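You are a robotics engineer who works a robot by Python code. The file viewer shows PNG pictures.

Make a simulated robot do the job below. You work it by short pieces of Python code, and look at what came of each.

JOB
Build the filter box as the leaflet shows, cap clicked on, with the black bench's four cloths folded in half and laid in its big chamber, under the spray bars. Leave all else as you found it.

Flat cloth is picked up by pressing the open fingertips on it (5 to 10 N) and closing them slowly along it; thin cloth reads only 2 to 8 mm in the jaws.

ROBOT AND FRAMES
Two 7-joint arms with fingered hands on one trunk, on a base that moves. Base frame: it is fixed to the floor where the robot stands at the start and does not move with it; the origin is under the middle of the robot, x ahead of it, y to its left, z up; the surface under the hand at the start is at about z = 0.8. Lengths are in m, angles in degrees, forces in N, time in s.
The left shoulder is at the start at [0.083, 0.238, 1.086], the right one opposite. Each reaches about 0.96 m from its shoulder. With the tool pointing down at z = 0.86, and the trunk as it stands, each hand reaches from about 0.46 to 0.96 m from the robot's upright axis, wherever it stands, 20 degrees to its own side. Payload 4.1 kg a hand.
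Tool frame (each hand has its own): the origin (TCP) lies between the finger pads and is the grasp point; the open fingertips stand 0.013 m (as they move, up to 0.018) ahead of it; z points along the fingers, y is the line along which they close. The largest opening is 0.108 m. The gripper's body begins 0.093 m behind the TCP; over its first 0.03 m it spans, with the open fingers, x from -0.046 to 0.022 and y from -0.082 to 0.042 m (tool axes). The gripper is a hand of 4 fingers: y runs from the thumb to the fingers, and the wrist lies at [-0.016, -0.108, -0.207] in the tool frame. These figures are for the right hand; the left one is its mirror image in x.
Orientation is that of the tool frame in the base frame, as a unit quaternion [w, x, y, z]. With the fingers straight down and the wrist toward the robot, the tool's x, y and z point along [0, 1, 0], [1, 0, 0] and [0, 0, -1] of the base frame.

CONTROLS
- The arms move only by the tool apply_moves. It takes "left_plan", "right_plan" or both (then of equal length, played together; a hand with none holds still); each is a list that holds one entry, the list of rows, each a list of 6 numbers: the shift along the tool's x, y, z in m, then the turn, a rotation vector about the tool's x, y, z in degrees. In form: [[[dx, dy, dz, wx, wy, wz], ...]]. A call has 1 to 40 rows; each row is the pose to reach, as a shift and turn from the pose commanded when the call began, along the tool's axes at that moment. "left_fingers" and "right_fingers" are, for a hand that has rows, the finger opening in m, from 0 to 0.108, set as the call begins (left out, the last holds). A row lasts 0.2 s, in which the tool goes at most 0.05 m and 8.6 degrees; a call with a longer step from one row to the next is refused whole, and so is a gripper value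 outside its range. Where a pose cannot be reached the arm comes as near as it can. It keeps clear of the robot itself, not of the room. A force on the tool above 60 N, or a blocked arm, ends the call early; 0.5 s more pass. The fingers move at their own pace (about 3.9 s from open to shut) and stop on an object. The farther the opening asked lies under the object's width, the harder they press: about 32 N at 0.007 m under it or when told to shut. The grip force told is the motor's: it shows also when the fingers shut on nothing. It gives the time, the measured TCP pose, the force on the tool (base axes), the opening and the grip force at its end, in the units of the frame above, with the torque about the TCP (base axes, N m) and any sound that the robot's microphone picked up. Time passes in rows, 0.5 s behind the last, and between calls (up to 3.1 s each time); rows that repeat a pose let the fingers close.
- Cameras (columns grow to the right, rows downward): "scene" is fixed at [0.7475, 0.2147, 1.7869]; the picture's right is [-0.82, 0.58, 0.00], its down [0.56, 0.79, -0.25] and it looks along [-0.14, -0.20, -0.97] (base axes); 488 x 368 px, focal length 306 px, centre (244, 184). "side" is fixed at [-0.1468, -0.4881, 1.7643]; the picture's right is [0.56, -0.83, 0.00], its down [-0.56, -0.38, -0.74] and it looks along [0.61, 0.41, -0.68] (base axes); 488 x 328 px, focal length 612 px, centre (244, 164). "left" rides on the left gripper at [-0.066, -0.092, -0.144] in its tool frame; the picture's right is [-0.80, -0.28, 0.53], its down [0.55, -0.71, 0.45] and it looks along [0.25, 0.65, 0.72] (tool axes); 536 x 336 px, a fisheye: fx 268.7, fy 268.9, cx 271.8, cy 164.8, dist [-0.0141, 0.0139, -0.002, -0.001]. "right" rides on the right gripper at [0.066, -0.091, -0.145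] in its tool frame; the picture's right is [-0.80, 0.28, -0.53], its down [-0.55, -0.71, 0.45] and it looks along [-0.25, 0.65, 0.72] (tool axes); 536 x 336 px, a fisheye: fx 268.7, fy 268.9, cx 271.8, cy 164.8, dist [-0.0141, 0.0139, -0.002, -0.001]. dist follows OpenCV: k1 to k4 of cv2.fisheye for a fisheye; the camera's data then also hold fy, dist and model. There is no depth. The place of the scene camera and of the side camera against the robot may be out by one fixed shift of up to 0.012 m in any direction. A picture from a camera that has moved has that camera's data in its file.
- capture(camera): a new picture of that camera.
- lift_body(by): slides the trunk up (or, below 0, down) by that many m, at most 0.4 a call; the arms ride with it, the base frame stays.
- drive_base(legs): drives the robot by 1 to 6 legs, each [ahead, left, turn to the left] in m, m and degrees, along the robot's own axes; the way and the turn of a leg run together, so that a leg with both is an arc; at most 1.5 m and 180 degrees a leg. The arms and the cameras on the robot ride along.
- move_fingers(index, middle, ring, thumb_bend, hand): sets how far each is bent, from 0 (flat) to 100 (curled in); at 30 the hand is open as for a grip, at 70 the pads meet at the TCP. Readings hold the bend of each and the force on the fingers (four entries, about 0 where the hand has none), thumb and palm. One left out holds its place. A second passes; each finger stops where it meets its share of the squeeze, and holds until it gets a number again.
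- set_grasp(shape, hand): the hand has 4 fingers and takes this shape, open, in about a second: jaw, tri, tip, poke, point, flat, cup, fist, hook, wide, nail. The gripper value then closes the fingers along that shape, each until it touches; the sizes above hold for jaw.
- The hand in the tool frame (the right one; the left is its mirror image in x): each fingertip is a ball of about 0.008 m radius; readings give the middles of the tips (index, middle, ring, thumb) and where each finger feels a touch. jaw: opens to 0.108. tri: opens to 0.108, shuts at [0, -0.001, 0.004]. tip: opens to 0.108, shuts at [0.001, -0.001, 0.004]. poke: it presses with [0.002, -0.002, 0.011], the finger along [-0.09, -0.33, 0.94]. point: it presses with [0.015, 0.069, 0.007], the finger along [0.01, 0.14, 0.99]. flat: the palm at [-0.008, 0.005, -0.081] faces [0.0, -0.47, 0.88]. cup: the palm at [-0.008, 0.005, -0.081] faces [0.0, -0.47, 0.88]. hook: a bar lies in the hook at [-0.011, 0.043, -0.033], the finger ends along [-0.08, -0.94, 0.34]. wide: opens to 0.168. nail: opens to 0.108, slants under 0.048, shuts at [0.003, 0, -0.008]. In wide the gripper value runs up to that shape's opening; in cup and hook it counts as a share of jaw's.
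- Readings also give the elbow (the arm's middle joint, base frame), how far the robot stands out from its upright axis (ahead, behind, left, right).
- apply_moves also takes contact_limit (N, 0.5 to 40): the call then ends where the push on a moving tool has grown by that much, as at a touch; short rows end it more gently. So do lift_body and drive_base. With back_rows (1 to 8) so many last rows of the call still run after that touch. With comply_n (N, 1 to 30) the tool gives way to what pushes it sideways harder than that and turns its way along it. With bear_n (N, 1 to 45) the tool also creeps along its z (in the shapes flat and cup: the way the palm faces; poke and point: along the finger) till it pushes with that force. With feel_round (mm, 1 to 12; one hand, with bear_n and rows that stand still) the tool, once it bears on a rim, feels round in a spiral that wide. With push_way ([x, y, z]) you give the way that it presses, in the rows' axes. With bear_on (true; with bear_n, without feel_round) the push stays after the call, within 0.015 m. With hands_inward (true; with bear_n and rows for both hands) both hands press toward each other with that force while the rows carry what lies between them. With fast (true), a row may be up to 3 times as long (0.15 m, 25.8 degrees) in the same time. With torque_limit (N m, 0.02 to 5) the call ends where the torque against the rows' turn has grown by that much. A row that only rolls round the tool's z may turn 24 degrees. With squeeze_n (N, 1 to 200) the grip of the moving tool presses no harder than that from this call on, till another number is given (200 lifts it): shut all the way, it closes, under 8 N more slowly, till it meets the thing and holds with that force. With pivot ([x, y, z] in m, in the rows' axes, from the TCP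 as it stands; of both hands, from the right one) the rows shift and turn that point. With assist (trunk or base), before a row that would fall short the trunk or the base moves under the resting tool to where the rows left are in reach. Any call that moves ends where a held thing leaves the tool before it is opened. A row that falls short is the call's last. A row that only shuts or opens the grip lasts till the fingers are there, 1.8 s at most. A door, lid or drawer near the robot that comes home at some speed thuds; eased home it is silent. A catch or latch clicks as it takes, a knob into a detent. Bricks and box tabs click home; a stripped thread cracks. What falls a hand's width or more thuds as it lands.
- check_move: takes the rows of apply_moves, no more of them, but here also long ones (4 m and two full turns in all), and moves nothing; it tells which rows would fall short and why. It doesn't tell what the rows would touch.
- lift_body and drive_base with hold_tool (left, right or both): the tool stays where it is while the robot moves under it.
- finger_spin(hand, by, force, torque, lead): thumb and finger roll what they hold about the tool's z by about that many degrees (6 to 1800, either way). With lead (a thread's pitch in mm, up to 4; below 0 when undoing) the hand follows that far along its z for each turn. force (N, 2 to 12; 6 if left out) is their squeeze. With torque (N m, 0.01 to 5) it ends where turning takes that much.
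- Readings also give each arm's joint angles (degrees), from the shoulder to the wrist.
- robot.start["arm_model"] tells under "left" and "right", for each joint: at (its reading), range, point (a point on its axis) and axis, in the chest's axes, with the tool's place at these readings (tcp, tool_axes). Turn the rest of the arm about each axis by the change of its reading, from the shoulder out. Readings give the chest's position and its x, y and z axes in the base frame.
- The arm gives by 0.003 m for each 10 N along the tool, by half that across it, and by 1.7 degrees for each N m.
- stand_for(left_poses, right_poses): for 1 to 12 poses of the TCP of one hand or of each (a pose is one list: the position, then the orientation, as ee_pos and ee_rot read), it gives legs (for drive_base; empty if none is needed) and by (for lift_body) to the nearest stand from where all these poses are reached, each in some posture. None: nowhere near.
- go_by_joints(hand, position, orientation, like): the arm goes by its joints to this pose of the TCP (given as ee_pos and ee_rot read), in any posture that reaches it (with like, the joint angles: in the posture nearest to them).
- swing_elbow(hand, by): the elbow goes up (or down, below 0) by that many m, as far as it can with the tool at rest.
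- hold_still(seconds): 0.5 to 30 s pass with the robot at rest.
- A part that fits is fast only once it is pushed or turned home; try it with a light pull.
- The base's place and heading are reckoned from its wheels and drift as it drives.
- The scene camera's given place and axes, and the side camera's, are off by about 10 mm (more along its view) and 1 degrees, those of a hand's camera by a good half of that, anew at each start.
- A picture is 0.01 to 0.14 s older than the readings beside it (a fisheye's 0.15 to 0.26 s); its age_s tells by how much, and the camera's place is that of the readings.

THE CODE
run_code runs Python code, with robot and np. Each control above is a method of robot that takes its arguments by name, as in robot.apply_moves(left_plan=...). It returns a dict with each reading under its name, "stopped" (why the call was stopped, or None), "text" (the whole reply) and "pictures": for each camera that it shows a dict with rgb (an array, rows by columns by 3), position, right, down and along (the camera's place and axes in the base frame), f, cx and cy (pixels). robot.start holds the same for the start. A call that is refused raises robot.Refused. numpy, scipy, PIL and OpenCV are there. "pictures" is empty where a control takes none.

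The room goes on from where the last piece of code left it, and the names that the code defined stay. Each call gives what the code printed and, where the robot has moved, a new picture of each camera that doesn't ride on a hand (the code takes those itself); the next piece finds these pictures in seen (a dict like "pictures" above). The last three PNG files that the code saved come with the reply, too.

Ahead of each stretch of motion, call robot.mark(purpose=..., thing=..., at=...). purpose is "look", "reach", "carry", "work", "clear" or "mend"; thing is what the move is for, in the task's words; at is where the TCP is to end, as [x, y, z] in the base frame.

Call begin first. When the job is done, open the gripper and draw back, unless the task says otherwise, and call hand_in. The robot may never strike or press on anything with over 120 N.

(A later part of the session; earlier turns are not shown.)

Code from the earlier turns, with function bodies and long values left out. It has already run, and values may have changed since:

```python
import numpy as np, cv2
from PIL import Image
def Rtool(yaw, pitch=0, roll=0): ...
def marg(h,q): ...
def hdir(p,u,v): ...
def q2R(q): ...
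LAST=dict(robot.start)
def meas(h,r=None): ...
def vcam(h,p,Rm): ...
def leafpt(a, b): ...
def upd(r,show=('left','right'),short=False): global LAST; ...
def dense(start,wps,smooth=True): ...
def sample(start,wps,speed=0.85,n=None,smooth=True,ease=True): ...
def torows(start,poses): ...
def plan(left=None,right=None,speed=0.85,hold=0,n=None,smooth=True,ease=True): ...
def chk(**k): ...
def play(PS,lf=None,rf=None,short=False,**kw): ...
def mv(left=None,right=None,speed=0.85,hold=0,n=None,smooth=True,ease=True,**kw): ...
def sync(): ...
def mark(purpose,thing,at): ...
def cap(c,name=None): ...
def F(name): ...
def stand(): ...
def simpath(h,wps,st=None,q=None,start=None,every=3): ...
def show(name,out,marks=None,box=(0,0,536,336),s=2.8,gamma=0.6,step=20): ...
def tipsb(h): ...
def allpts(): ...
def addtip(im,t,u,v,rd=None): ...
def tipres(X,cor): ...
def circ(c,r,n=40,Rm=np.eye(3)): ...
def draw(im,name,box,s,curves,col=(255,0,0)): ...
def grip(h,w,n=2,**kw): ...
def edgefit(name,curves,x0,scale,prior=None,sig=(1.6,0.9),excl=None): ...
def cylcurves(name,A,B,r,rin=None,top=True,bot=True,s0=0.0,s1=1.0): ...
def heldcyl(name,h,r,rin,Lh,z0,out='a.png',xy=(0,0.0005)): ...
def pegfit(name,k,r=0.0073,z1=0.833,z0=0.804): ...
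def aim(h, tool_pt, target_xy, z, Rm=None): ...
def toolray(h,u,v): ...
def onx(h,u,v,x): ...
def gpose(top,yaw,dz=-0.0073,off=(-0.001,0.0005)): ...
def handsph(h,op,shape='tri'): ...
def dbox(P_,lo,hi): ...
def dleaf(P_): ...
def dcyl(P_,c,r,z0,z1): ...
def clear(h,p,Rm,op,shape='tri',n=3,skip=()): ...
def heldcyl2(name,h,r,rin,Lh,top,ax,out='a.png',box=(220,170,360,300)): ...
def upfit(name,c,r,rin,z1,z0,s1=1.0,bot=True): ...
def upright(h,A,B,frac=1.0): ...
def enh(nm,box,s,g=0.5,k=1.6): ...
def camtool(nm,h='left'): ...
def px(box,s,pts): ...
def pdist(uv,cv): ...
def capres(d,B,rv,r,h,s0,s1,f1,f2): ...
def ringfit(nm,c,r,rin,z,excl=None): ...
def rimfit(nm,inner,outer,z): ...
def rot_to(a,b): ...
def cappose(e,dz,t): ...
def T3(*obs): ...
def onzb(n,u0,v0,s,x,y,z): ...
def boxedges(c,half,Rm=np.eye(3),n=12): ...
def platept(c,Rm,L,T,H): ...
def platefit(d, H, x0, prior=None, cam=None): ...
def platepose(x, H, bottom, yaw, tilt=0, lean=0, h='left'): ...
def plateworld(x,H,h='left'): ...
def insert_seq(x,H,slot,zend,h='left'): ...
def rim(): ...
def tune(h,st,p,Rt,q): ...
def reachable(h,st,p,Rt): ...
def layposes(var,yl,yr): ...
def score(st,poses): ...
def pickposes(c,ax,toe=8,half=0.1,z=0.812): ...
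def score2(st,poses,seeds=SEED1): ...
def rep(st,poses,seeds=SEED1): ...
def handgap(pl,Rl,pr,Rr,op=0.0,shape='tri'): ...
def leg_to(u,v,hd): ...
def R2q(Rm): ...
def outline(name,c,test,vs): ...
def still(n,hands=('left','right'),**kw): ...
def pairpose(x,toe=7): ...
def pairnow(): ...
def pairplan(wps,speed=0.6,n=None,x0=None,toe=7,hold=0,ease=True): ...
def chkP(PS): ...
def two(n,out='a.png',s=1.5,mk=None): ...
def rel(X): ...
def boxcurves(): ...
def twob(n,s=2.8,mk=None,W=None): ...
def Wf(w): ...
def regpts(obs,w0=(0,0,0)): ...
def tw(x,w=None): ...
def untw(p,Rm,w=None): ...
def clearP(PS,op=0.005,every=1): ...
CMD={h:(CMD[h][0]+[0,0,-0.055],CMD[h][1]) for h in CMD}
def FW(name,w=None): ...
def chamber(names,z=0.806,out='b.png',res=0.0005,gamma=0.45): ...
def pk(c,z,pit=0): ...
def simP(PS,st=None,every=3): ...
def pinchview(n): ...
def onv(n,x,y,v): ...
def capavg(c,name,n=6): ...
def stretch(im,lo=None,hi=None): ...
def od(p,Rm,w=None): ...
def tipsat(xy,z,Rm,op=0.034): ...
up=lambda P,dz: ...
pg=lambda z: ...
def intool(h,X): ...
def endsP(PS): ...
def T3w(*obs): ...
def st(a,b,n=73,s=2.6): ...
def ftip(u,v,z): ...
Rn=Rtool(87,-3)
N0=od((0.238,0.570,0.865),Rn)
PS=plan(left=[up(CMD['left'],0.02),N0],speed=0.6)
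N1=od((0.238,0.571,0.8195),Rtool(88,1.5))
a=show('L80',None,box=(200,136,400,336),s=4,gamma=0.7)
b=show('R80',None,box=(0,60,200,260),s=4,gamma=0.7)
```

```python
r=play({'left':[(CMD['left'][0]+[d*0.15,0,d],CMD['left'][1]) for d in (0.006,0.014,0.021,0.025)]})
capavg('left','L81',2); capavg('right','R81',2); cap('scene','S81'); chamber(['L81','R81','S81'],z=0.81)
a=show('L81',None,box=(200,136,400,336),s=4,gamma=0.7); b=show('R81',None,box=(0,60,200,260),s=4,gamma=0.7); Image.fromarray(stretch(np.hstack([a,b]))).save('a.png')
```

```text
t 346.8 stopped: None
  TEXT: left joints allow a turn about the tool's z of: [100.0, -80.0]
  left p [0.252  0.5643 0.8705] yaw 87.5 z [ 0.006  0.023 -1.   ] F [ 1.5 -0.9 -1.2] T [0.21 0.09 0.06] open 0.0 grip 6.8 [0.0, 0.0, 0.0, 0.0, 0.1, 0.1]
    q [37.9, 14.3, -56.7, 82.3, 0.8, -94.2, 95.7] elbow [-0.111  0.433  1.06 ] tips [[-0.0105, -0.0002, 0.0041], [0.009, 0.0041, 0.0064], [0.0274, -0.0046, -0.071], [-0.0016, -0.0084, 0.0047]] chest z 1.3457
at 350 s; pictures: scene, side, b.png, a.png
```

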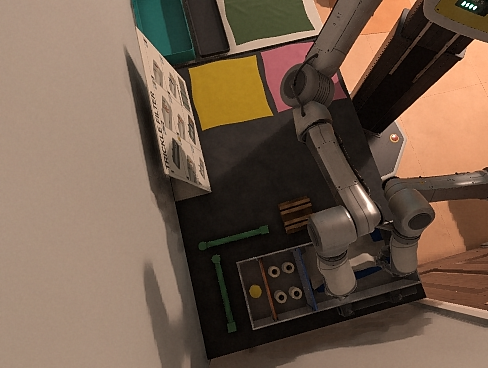

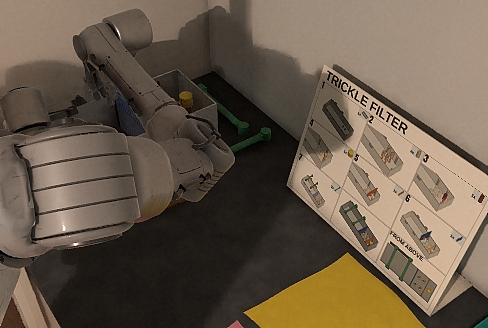

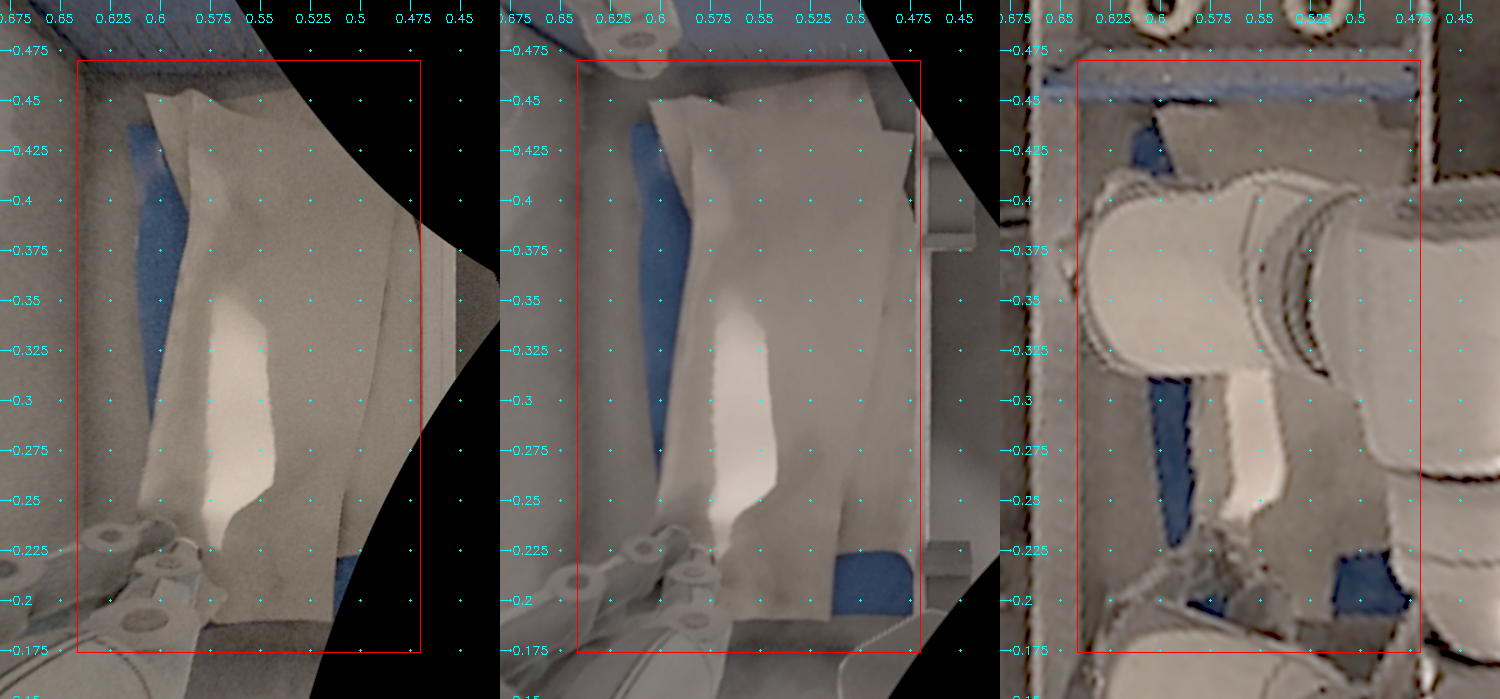

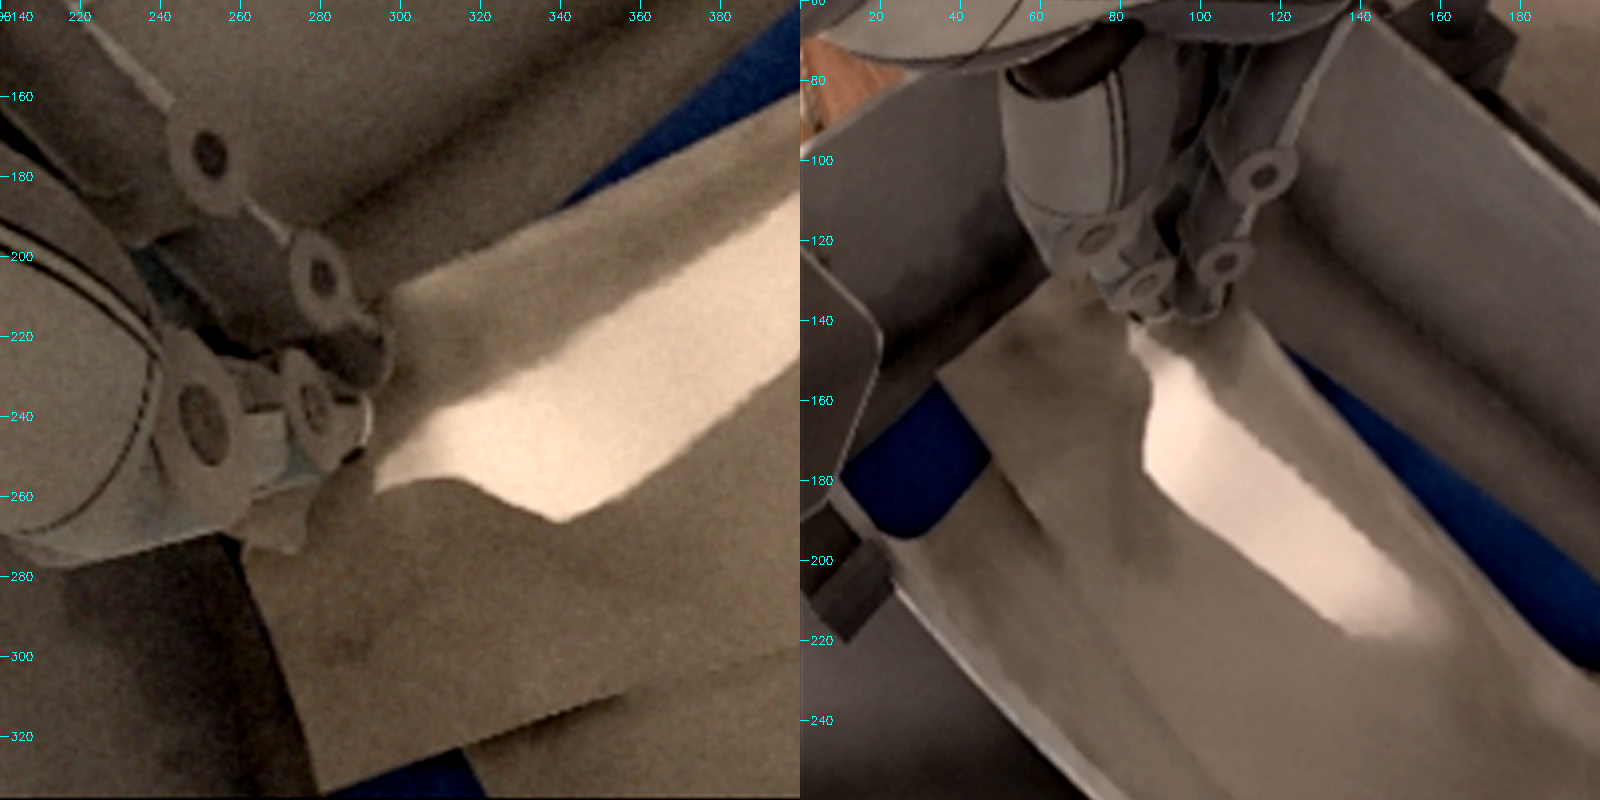

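```python
wl=[od((0.255,0.574,0.905),Rtool(88,-2)),od((0.266,0.570,0.93),Rtool(88,-6)),od((0.266,0.535,0.928),Rtool(88,-11)),od((0.262,0.505,0.915),Rtool(88,-15))]
PS=plan(left=wl,speed=0.35); r=chkP(PS)
for p_,R_ in PS['left'][::2]+[od((0.26,0.5,0.9),Rtool(88,-15))]: print(untw(p_,R_)[0].round(3),clear('left',*untw(p_,R_),0.002,n=2,skip=('bench',)),handgap(p_,R_,*CMD['right']))
```

```text
10 rows: every row is in reach
left 
[0.245 0.572 0.878] [(0.0154, 'manif', 'middle'), (0.0166, 'boxL', 'middle')] (np.float64(0.0521), 'wrist', 'cam')
[0.256 0.574 0.908] [(0.0245, 'manif', 'middle'), (0.0342, 'boxL', 'middle')] (np.float64(0.0211), 'cam', 'cam')
[0.266 0.567 0.93 ] [(0.0418, 'manif', 'middle'), (0.0524, 'boxL', 'middle')] (np.float64(0.0008), 'cam', 'cam')
[0.266 0.535 0.928] [(0.0476, 'cradles', 'thumb'), (0.053, 'boxR', 'thumb')] (np.float64(-0.0109), 'cam', 'cam')
[0.263 0.51  0.918] [(0.0213, 'cradles', 'thumb'), (0.0256, 'boxR', 'thumb')] (np.float64(-0.0064), 'cam', 'cam')
[0.26 0.5  0.9 ] [(0.0051, 'cradles', 'thumb'), (0.0093, 'boxR', 'thumb')] (np.float64(0.0084), 'cam', 'cam')
at 354 s; pictures: scene, side
```

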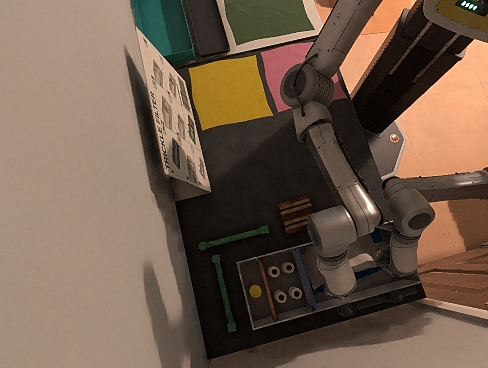

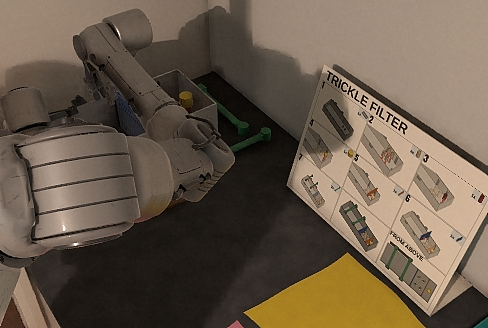

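```python
pr,Rr=CMD['right']; T=(pr+[0.055,0.0,0.01],Rr)
PS=plan(left=wl,speed=0.35); n=len(PS['left']); PS['right']=(lambda s:s+[s[-1]]*(n-4))(sample(CMD['right'],[T],n=4))
print(min(handgap(*a,*b)[0] for a,b in zip(PS['left'],PS['right'])))
r=chkP(PS)
if 'every row' in r['text']:
    r=play(PS)
    cap('left','L82'); cap('right','R82'); chamber(['L82','R82'],z=0.81)
    a=show('L82',None,box=(200,36,500,336),s=2.7,gamma=0.7); b=show('R82',None,box=(0,36,300,336),s=2.7,gamma=0.7); Image.fromarray(stretch(np.hstack([a,b]))).save('a.png')
```

```text
0.0431
10 rows: every row is in reach
left 
t 360.3 stopped: None
  TEXT: left joints allow a turn about the tool's z of: [170.0, -90.0] | right joints allow a turn about the tool's z of: [40.0, -30.0]
  left p [0.2715 0.4983 0.9157] yaw 87.6 z [-0.012 -0.253 -0.967] F [ 1.5 -1.1 -0.6] T [0.21 0.25 0.24] open 0.0 grip 7.1 [0.0, 0.0, 0.0, 0.0, 0.1, 0.1]
    q [42.5, 12.8, -52.8, 89.8, 19.4, -104.7, 96.5] elbow [-0.084  0.443  1.08 ] tips [[-0.0097, -0.0009, 0.0026], [0.009, 0.0041, 0.0064], [0.0274, -0.0046, -0.071], [-0.0016, -0.0084, 0.0047]] chest z 1.3456
  right p [0.4802 0.5526 0.9697] yaw 96.7 z [ 0.     0.008 -1.   ] F [-0.9  0.4  0.1] T [ 0.15 -0.09  0.11] open 0.0217 grip 0.1 [0.0, 0.0, 0.1, 0.0, 0.0, 0.0]
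    q [51.0, 21.5, -33.2, 68.3, 51.6, -63.9, -11.5] elbow [0.396 0.118 1.146] tips [[0.0102, 0.0185, 0.0034], [-0.0101, 0.0189, 0.0039], [-0.0259, -0.0081, -0.0599], [-0.0015, -0.0201, 0.003]] chest z 1.3456
at 362 s; pictures: scene, side, b.png, a.png
```

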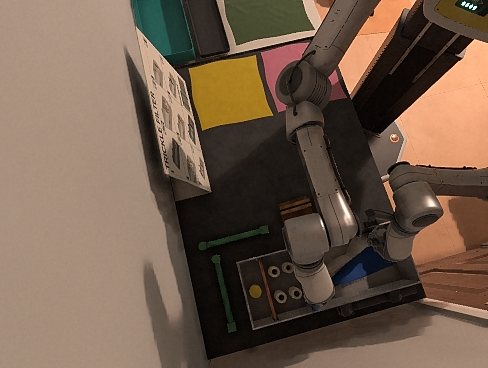

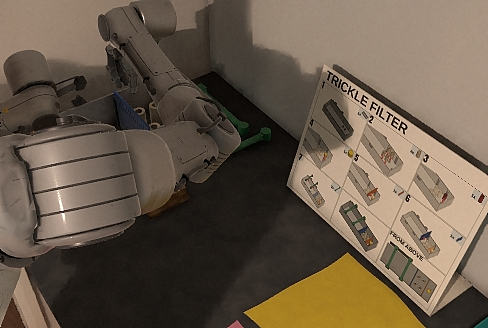

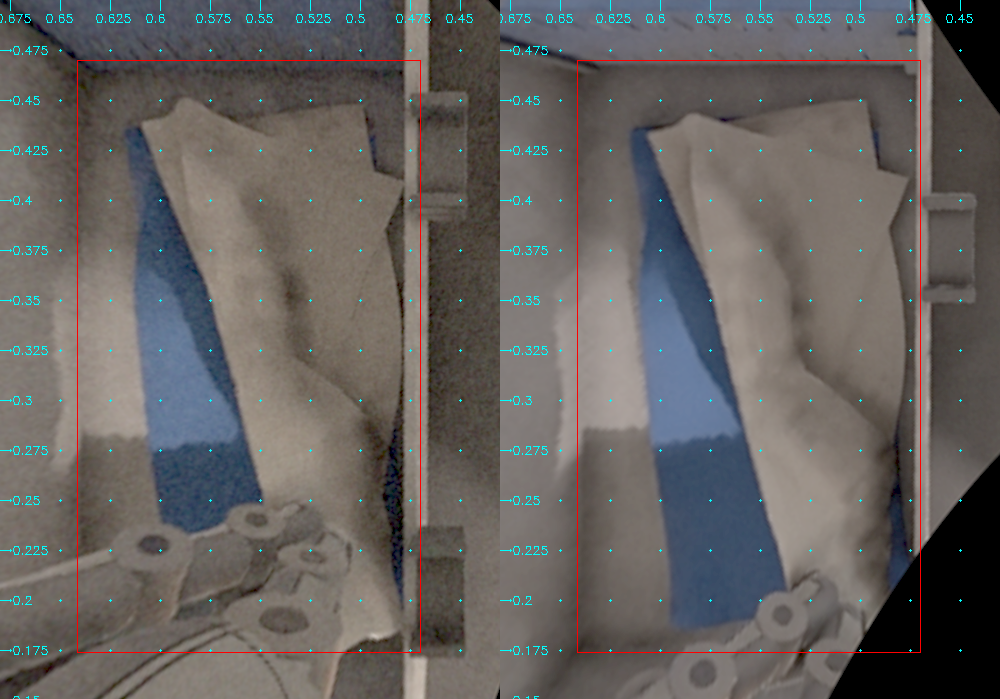

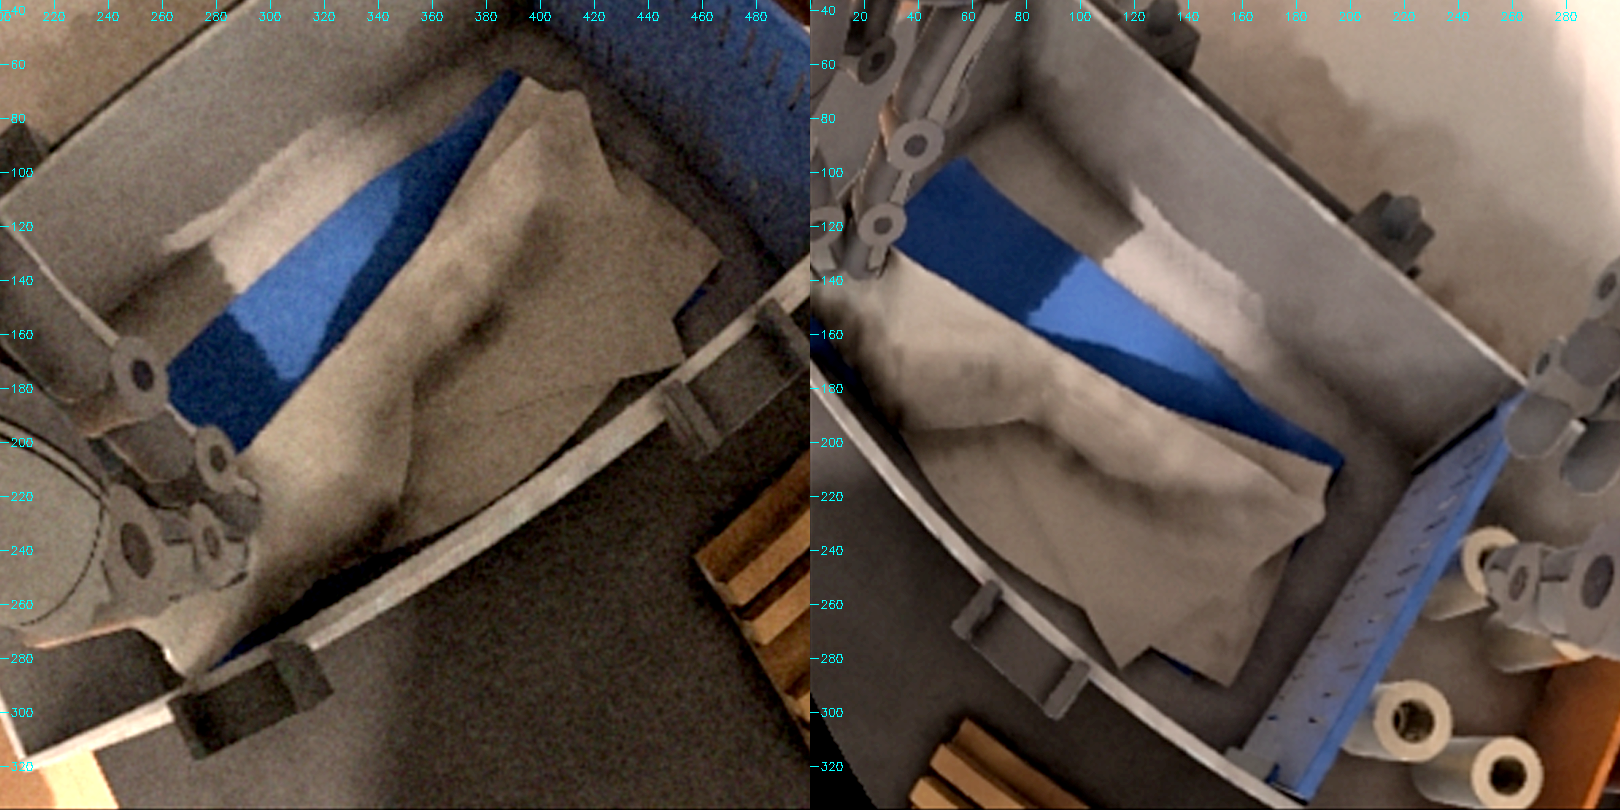

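```python
wl=[od((0.258,0.517,0.895),Rtool(88,-12)),od((0.252,0.538,0.868),Rtool(88,-8))]
PS=plan(left=wl,speed=0.3); r=play(PS)
cap('left','L83'); cap('right','R83'); chamber(['L83','R83'],z=0.81)
a=show('L83',None,box=(200,36,500,336),s=2.7,gamma=0.7); b=show('R83',None,box=(0,36,300,336),s=2.7,gamma=0.7); Image.fromarray(stretch(np.hstack([a,b]))).save('a.png')
```

```text
t 367.0 stopped: None
  TEXT: left joints allow a turn about the tool's z of: [160.0, -80.0]
  left p [0.2617 0.5315 0.8692] yaw 87.4 z [ 0.001 -0.133 -0.991] F [ 1.2 -1.2 -1.6] T [0.37 0.06 0.14] open 0.0 grip 7.7 [0.1, 0.0, 0.0, 0.0, 0.0, 0.1]
    q [40.4, 14.5, -57.4, 84.3, 12.1, -96.1, 97.4] elbow [-0.102  0.442  1.071] tips [[-0.0099, 0.0009, 0.0045], [0.0088, 0.0027, 0.0057], [0.0274, -0.0046, -0.071], [-0.0016, -0.0084, 0.0047]] chest z 1.3456
at 367 s; pictures: scene, side, b.png, a.png
```

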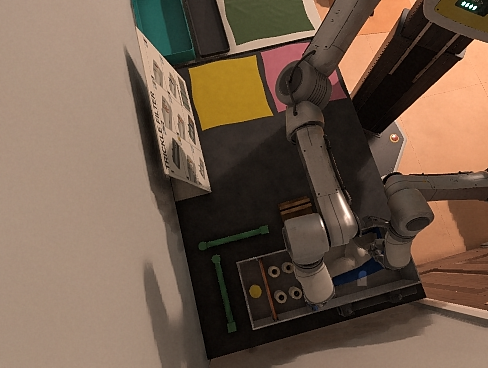

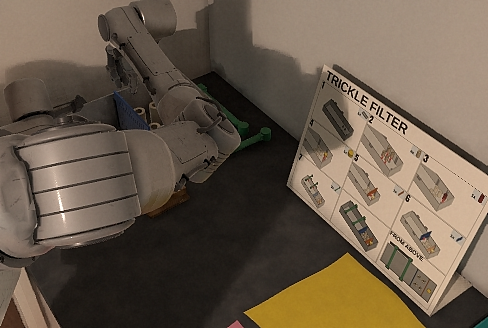

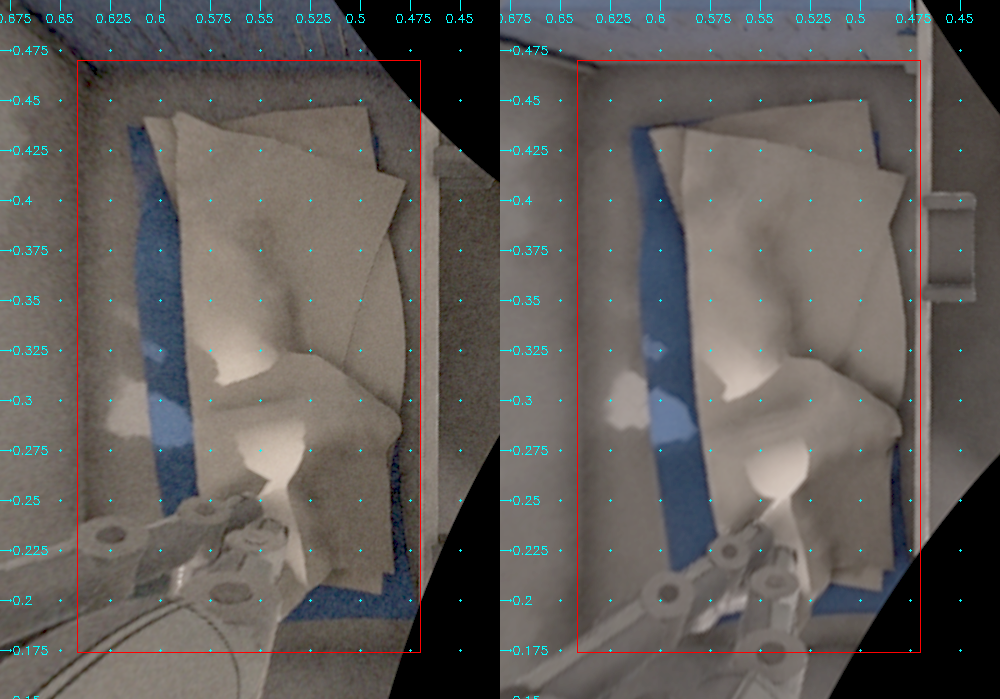

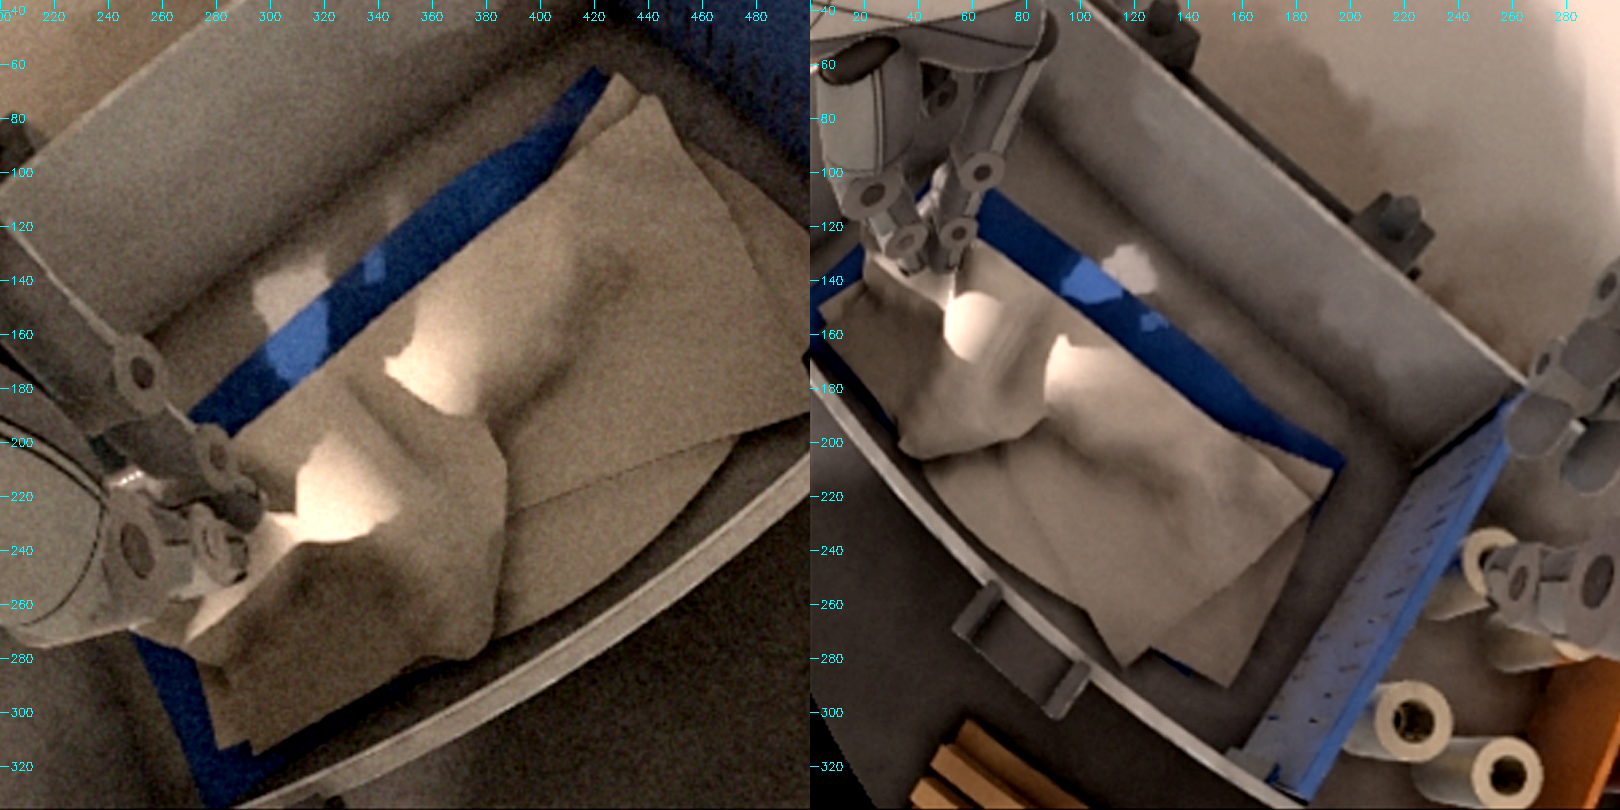

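```python
import inspect
cap('left','L84'); cap('right','R84')
show('L84','L.png'); show('R84','R.png'); chamber(['L84','R84'],z=0.81)
print(untw(*meas('left')), untw(*meas('right')))
```

```text
(array([0.25209249, 0.53717526, 0.8692    ]), array([[-0.99933665,  0.03635304,  0.0021737 ],
       [ 0.03573961,  0.99044029, -0.13323177],
       [-0.0069963 , -0.1330657 , -0.99108252]])) (array([0.47037693, 0.55975035, 0.9701    ]), array([[-9.92186306e-01, -1.24765115e-01, -1.94507779e-05],
       [-1.24761036e-01,  9.92152584e-01,  8.24220415e-03],
       [-1.00904141e-03,  8.18022878e-03, -9.99966032e-01]]))
at 367 s; pictures: L.png, R.png, b.png
```

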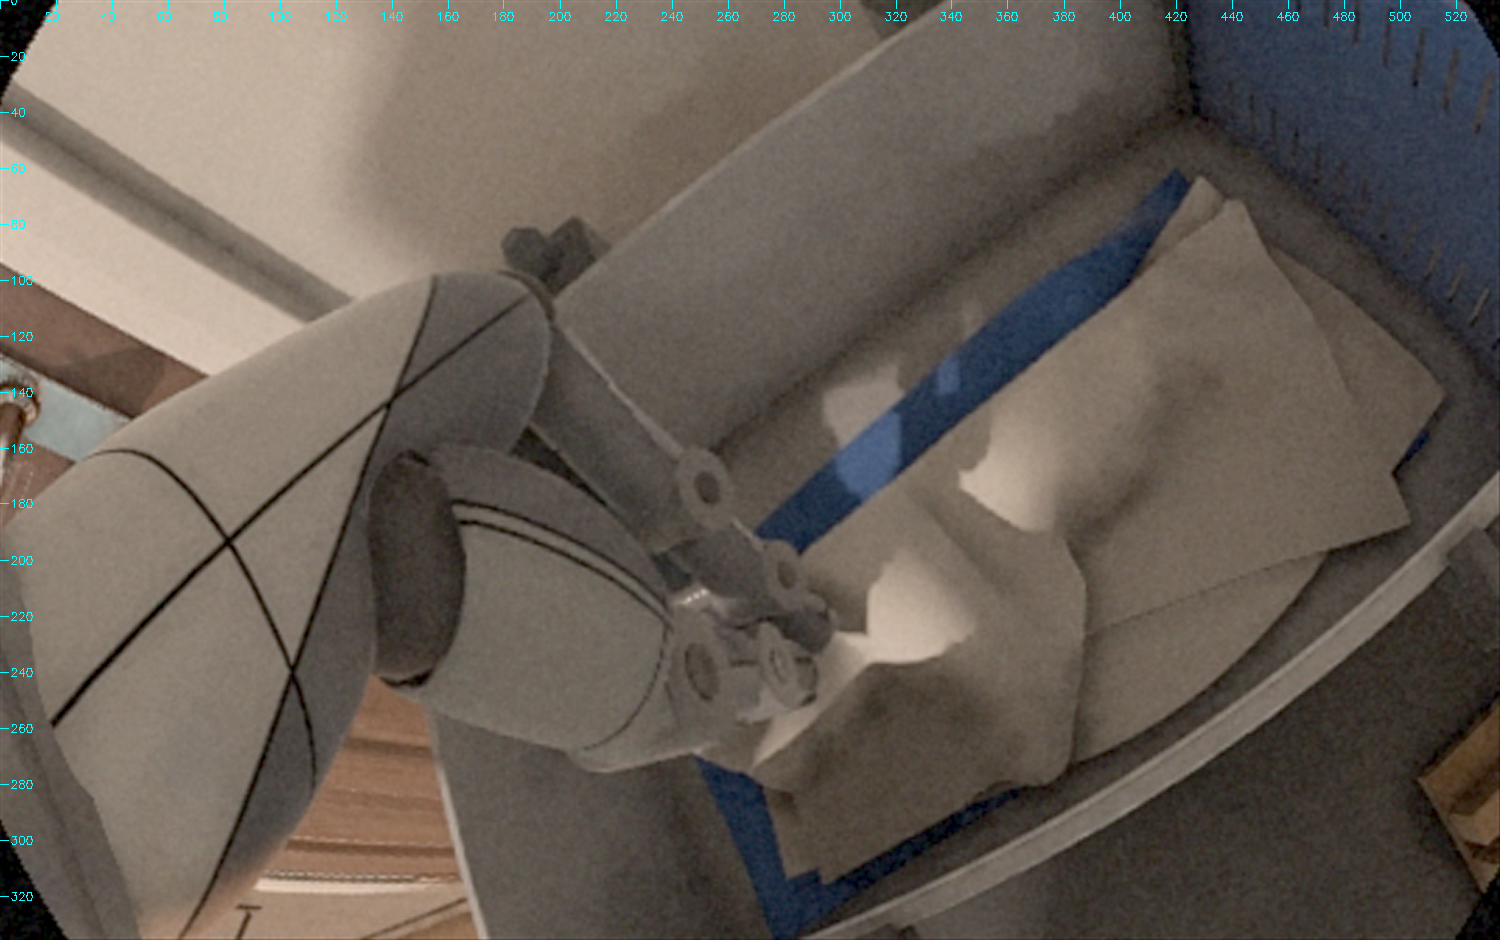

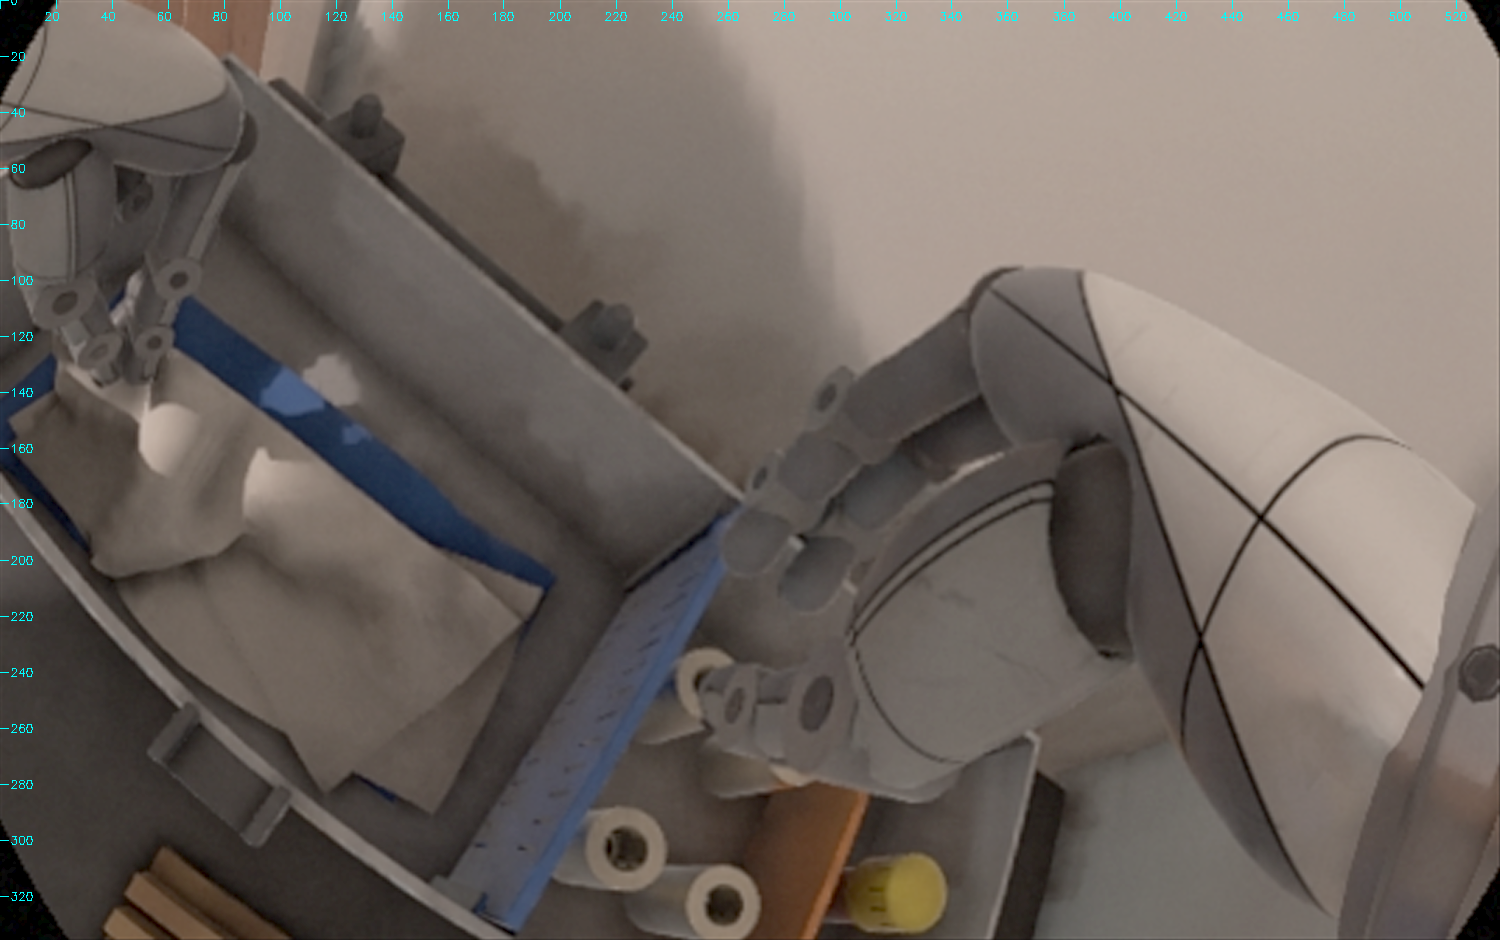

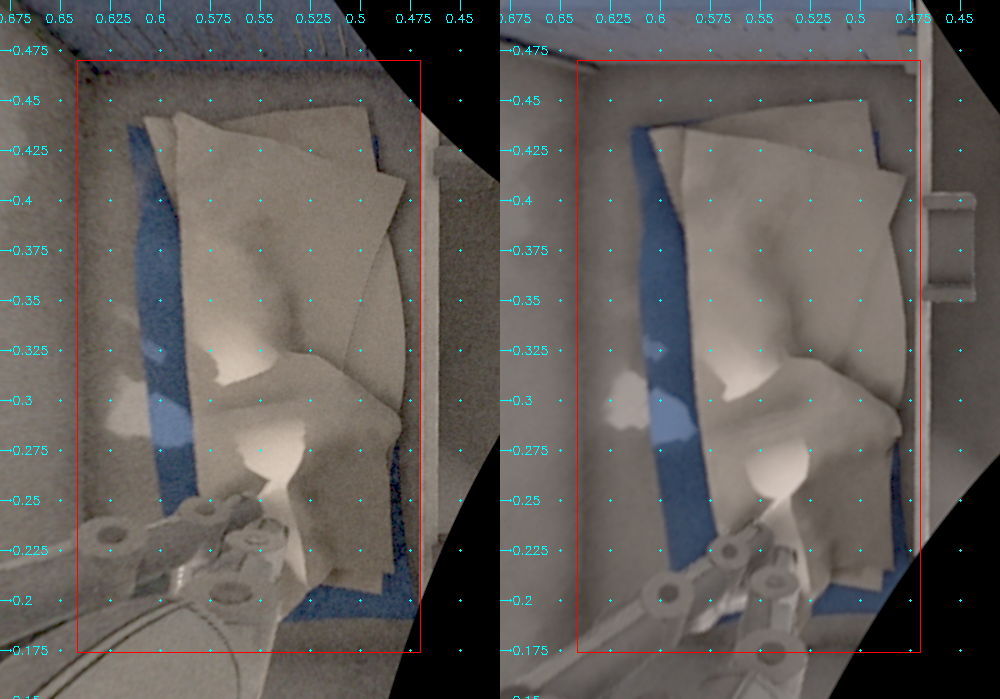

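```python
mark('work','gray cloth',(0.245,0.562,0.832))
A=od((0.248,0.552,0.85),Rtool(88,-5)); B=od((0.245,0.563,0.832),Rtool(88,-3))
print(clear('left',*untw(*B),0.024,skip=('bench',)))
r=mv(left=[A,B],speed=0.4,short=True)
mark('clear','gray cloth',(0.25,0.555,0.93))
PS=plan(left=[od((0.247,0.56,0.87),Rtool(88,-3)),od((0.25,0.55,0.95),Rtool(88,-3))],speed=0.5)
PS['left']=[CMD['left']]*2+PS['left']
r=play(PS,lf=0.024,short=True)
cap('left','L85'); cap('right','R85')
show('L85','L.png'); show('R85','R.png'); chamber(['L85','R85'],z=0.81)
```

```text
[(0.0139, 'boxL', 'middle'), (0.0181, 'manif', 'middle'), (0.0306, 'boxN', 'palm')]
t 368.2 stopped: None
  TEXT: left joints allow a turn about the tool's z of: [90.0, -70.0]
  left p [0.2554 0.5564 0.8332] yaw 87.4 z [-0.    -0.051 -0.999] F [-0.1 -0.4  1.1] T [-0.09 -0.01  0.  ] open 0.0 grip 6.8 [0.1, 0.0, 0.0, 0.0, 0.1, 0.1]
t 371.1 stopped: None
  TEXT: left joints allow a turn about the tool's z of: [260.0, -20.0]
  left p [0.26   0.5431 0.951 ] yaw 87.4 z [-0.    -0.051 -0.999] F [-1.8 -0.8 -2.3] T [ 0.3  -0.38 -0.1 ] open 0.0255 grip 0.1 [0.0, 0.0, 0.0, 0.1, 0.0, 0.1]
at 371 s; pictures: scene, side, L.png, R.png, b.png
```

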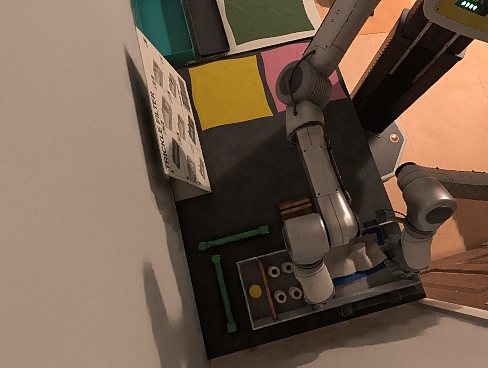

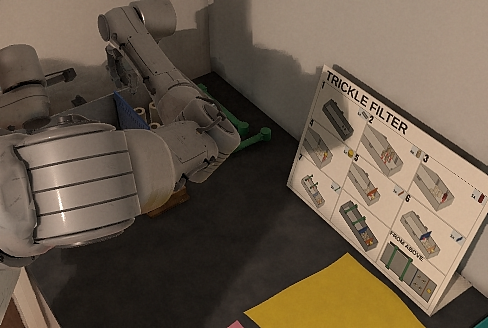

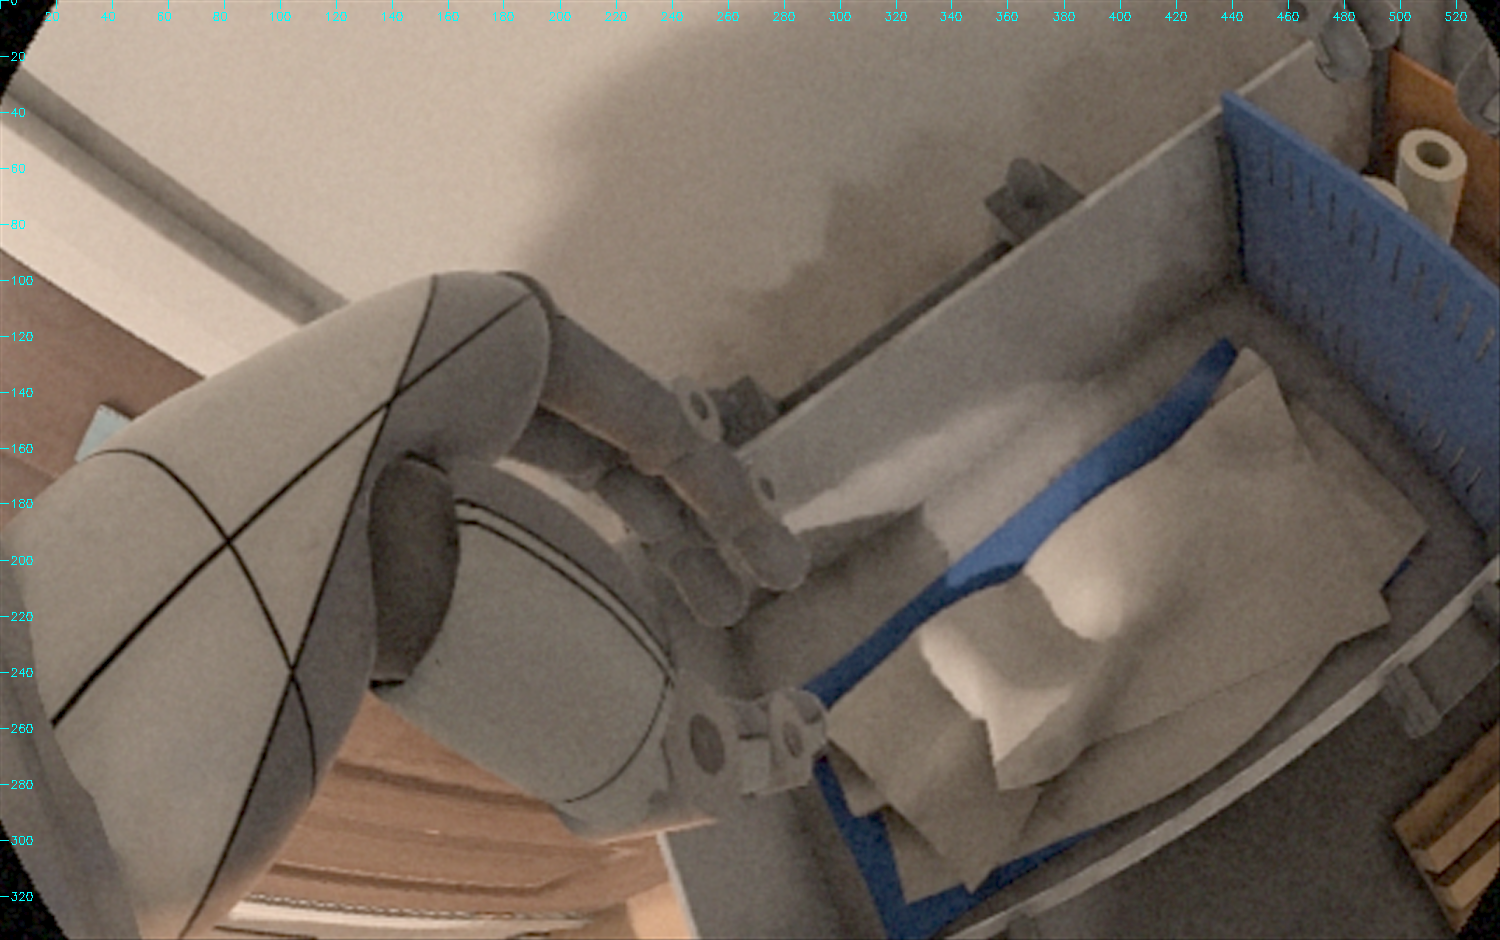

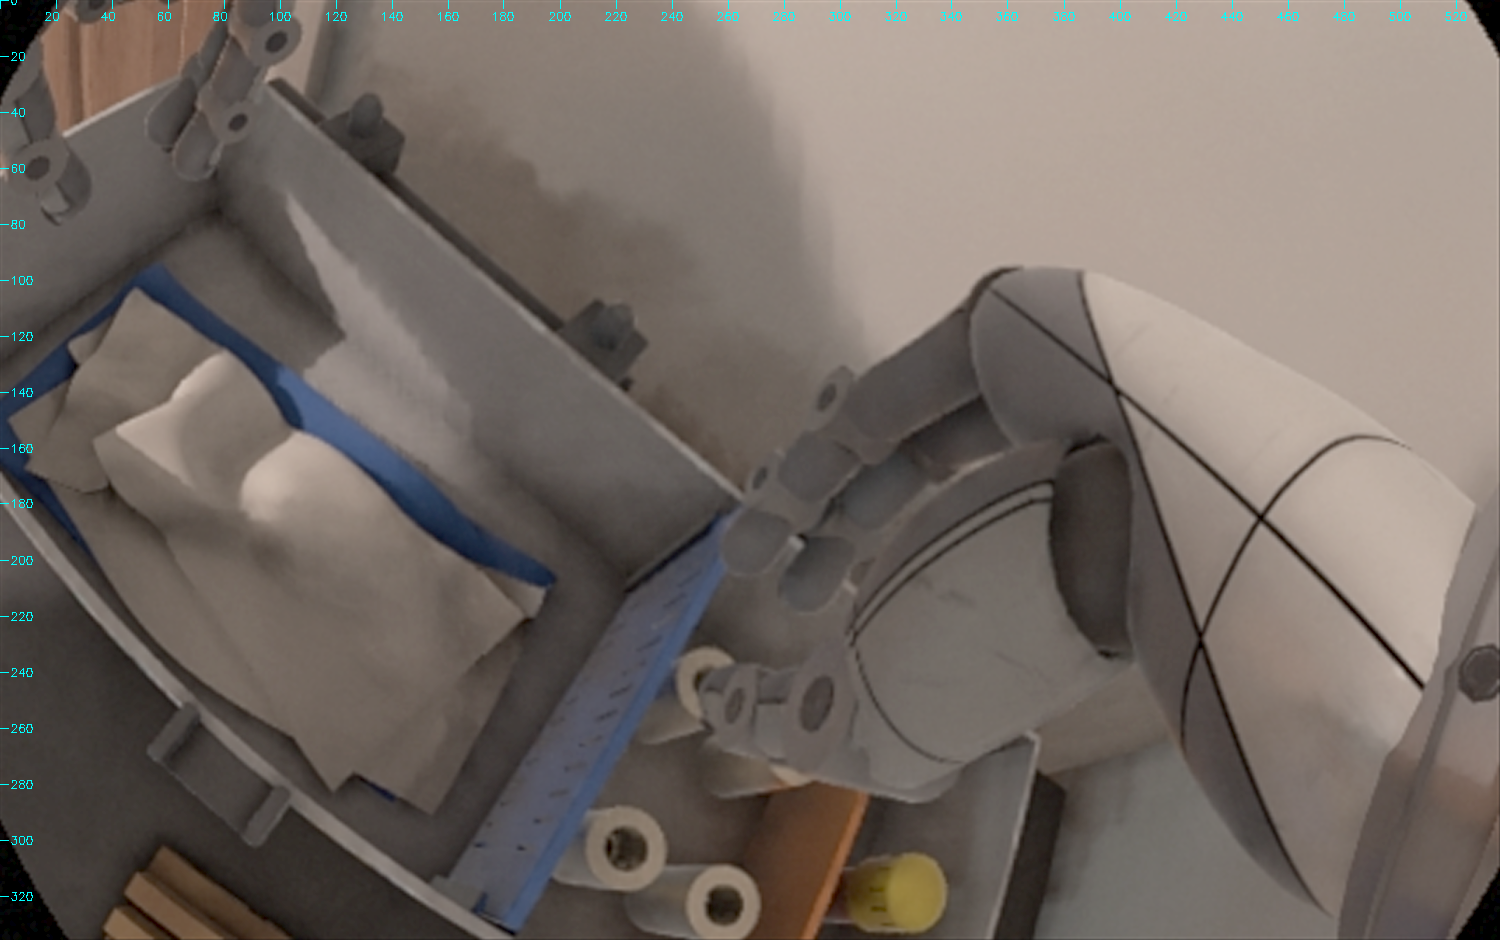

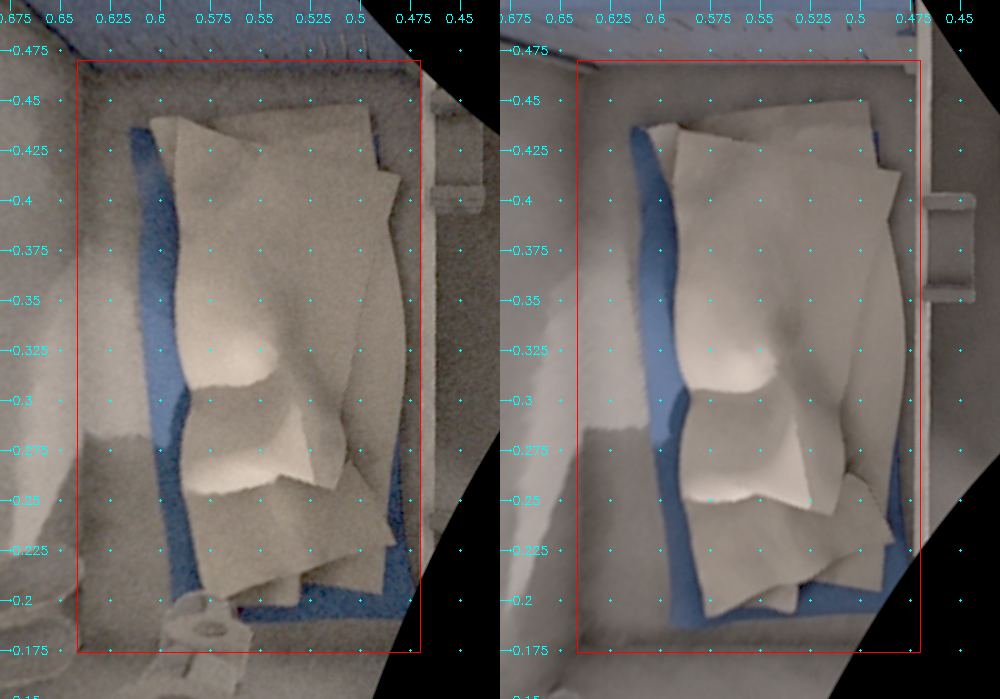

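```python
capavg('left','L86',5); capavg('right','R86',5)
pts={'botpleat':((857,815),(70,343)),'A':((908,902),(8,418)),'C':((973,892),(28,470)),'peak':((1000,790),(95,440)),'D':((1388,622),(335,790)),'B':((1427,530),(430,812)),'ridge':((1268,365),(528,620)),'botfold':((1243,350),(543,588)),'bluefar':((1228,340),(555,580)),'valley':((1025,568),(293,428))}
for k,(a,b) in pts.items(): print(k,T3w(('L85',0,0,2.8,*a),('R85',0,0,2.8,*b)))
a=show('L86',None,box=(270,110,530,336),s=5.5,gamma=0.6); Image.fromarray(stretch(a)).save('L.png')
a=show('R86',None,box=(0,80,220,300),s=6,gamma=0.6); Image.fromarray(stretch(a)).save('R.png')
print(LAST['time_s'])
```

```text
botpleat (array([0.2041, 0.5302, 0.8225]), 1.0)
A (array([0.2035, 0.4901, 0.8087]), 0.3)
C (array([0.2272, 0.4833, 0.8031]), 0.8)
peak (array([0.2623, 0.5087, 0.8429]), 0.7)
D (array([0.4143, 0.4808, 0.8003]), 0.6)
B (array([0.4492, 0.497 , 0.8041]), 0.5)
ridge (array([0.4366, 0.5859, 0.8213]), 0.7)
botfold (array([0.4338, 0.6002, 0.8209]), 0.5)
bluefar (array([0.4367, 0.6128, 0.8102]), 0.1)
valley (array([0.3069, 0.5816, 0.8183]), 0.1)
371.1
at 371 s; pictures: L.png, R.png
```

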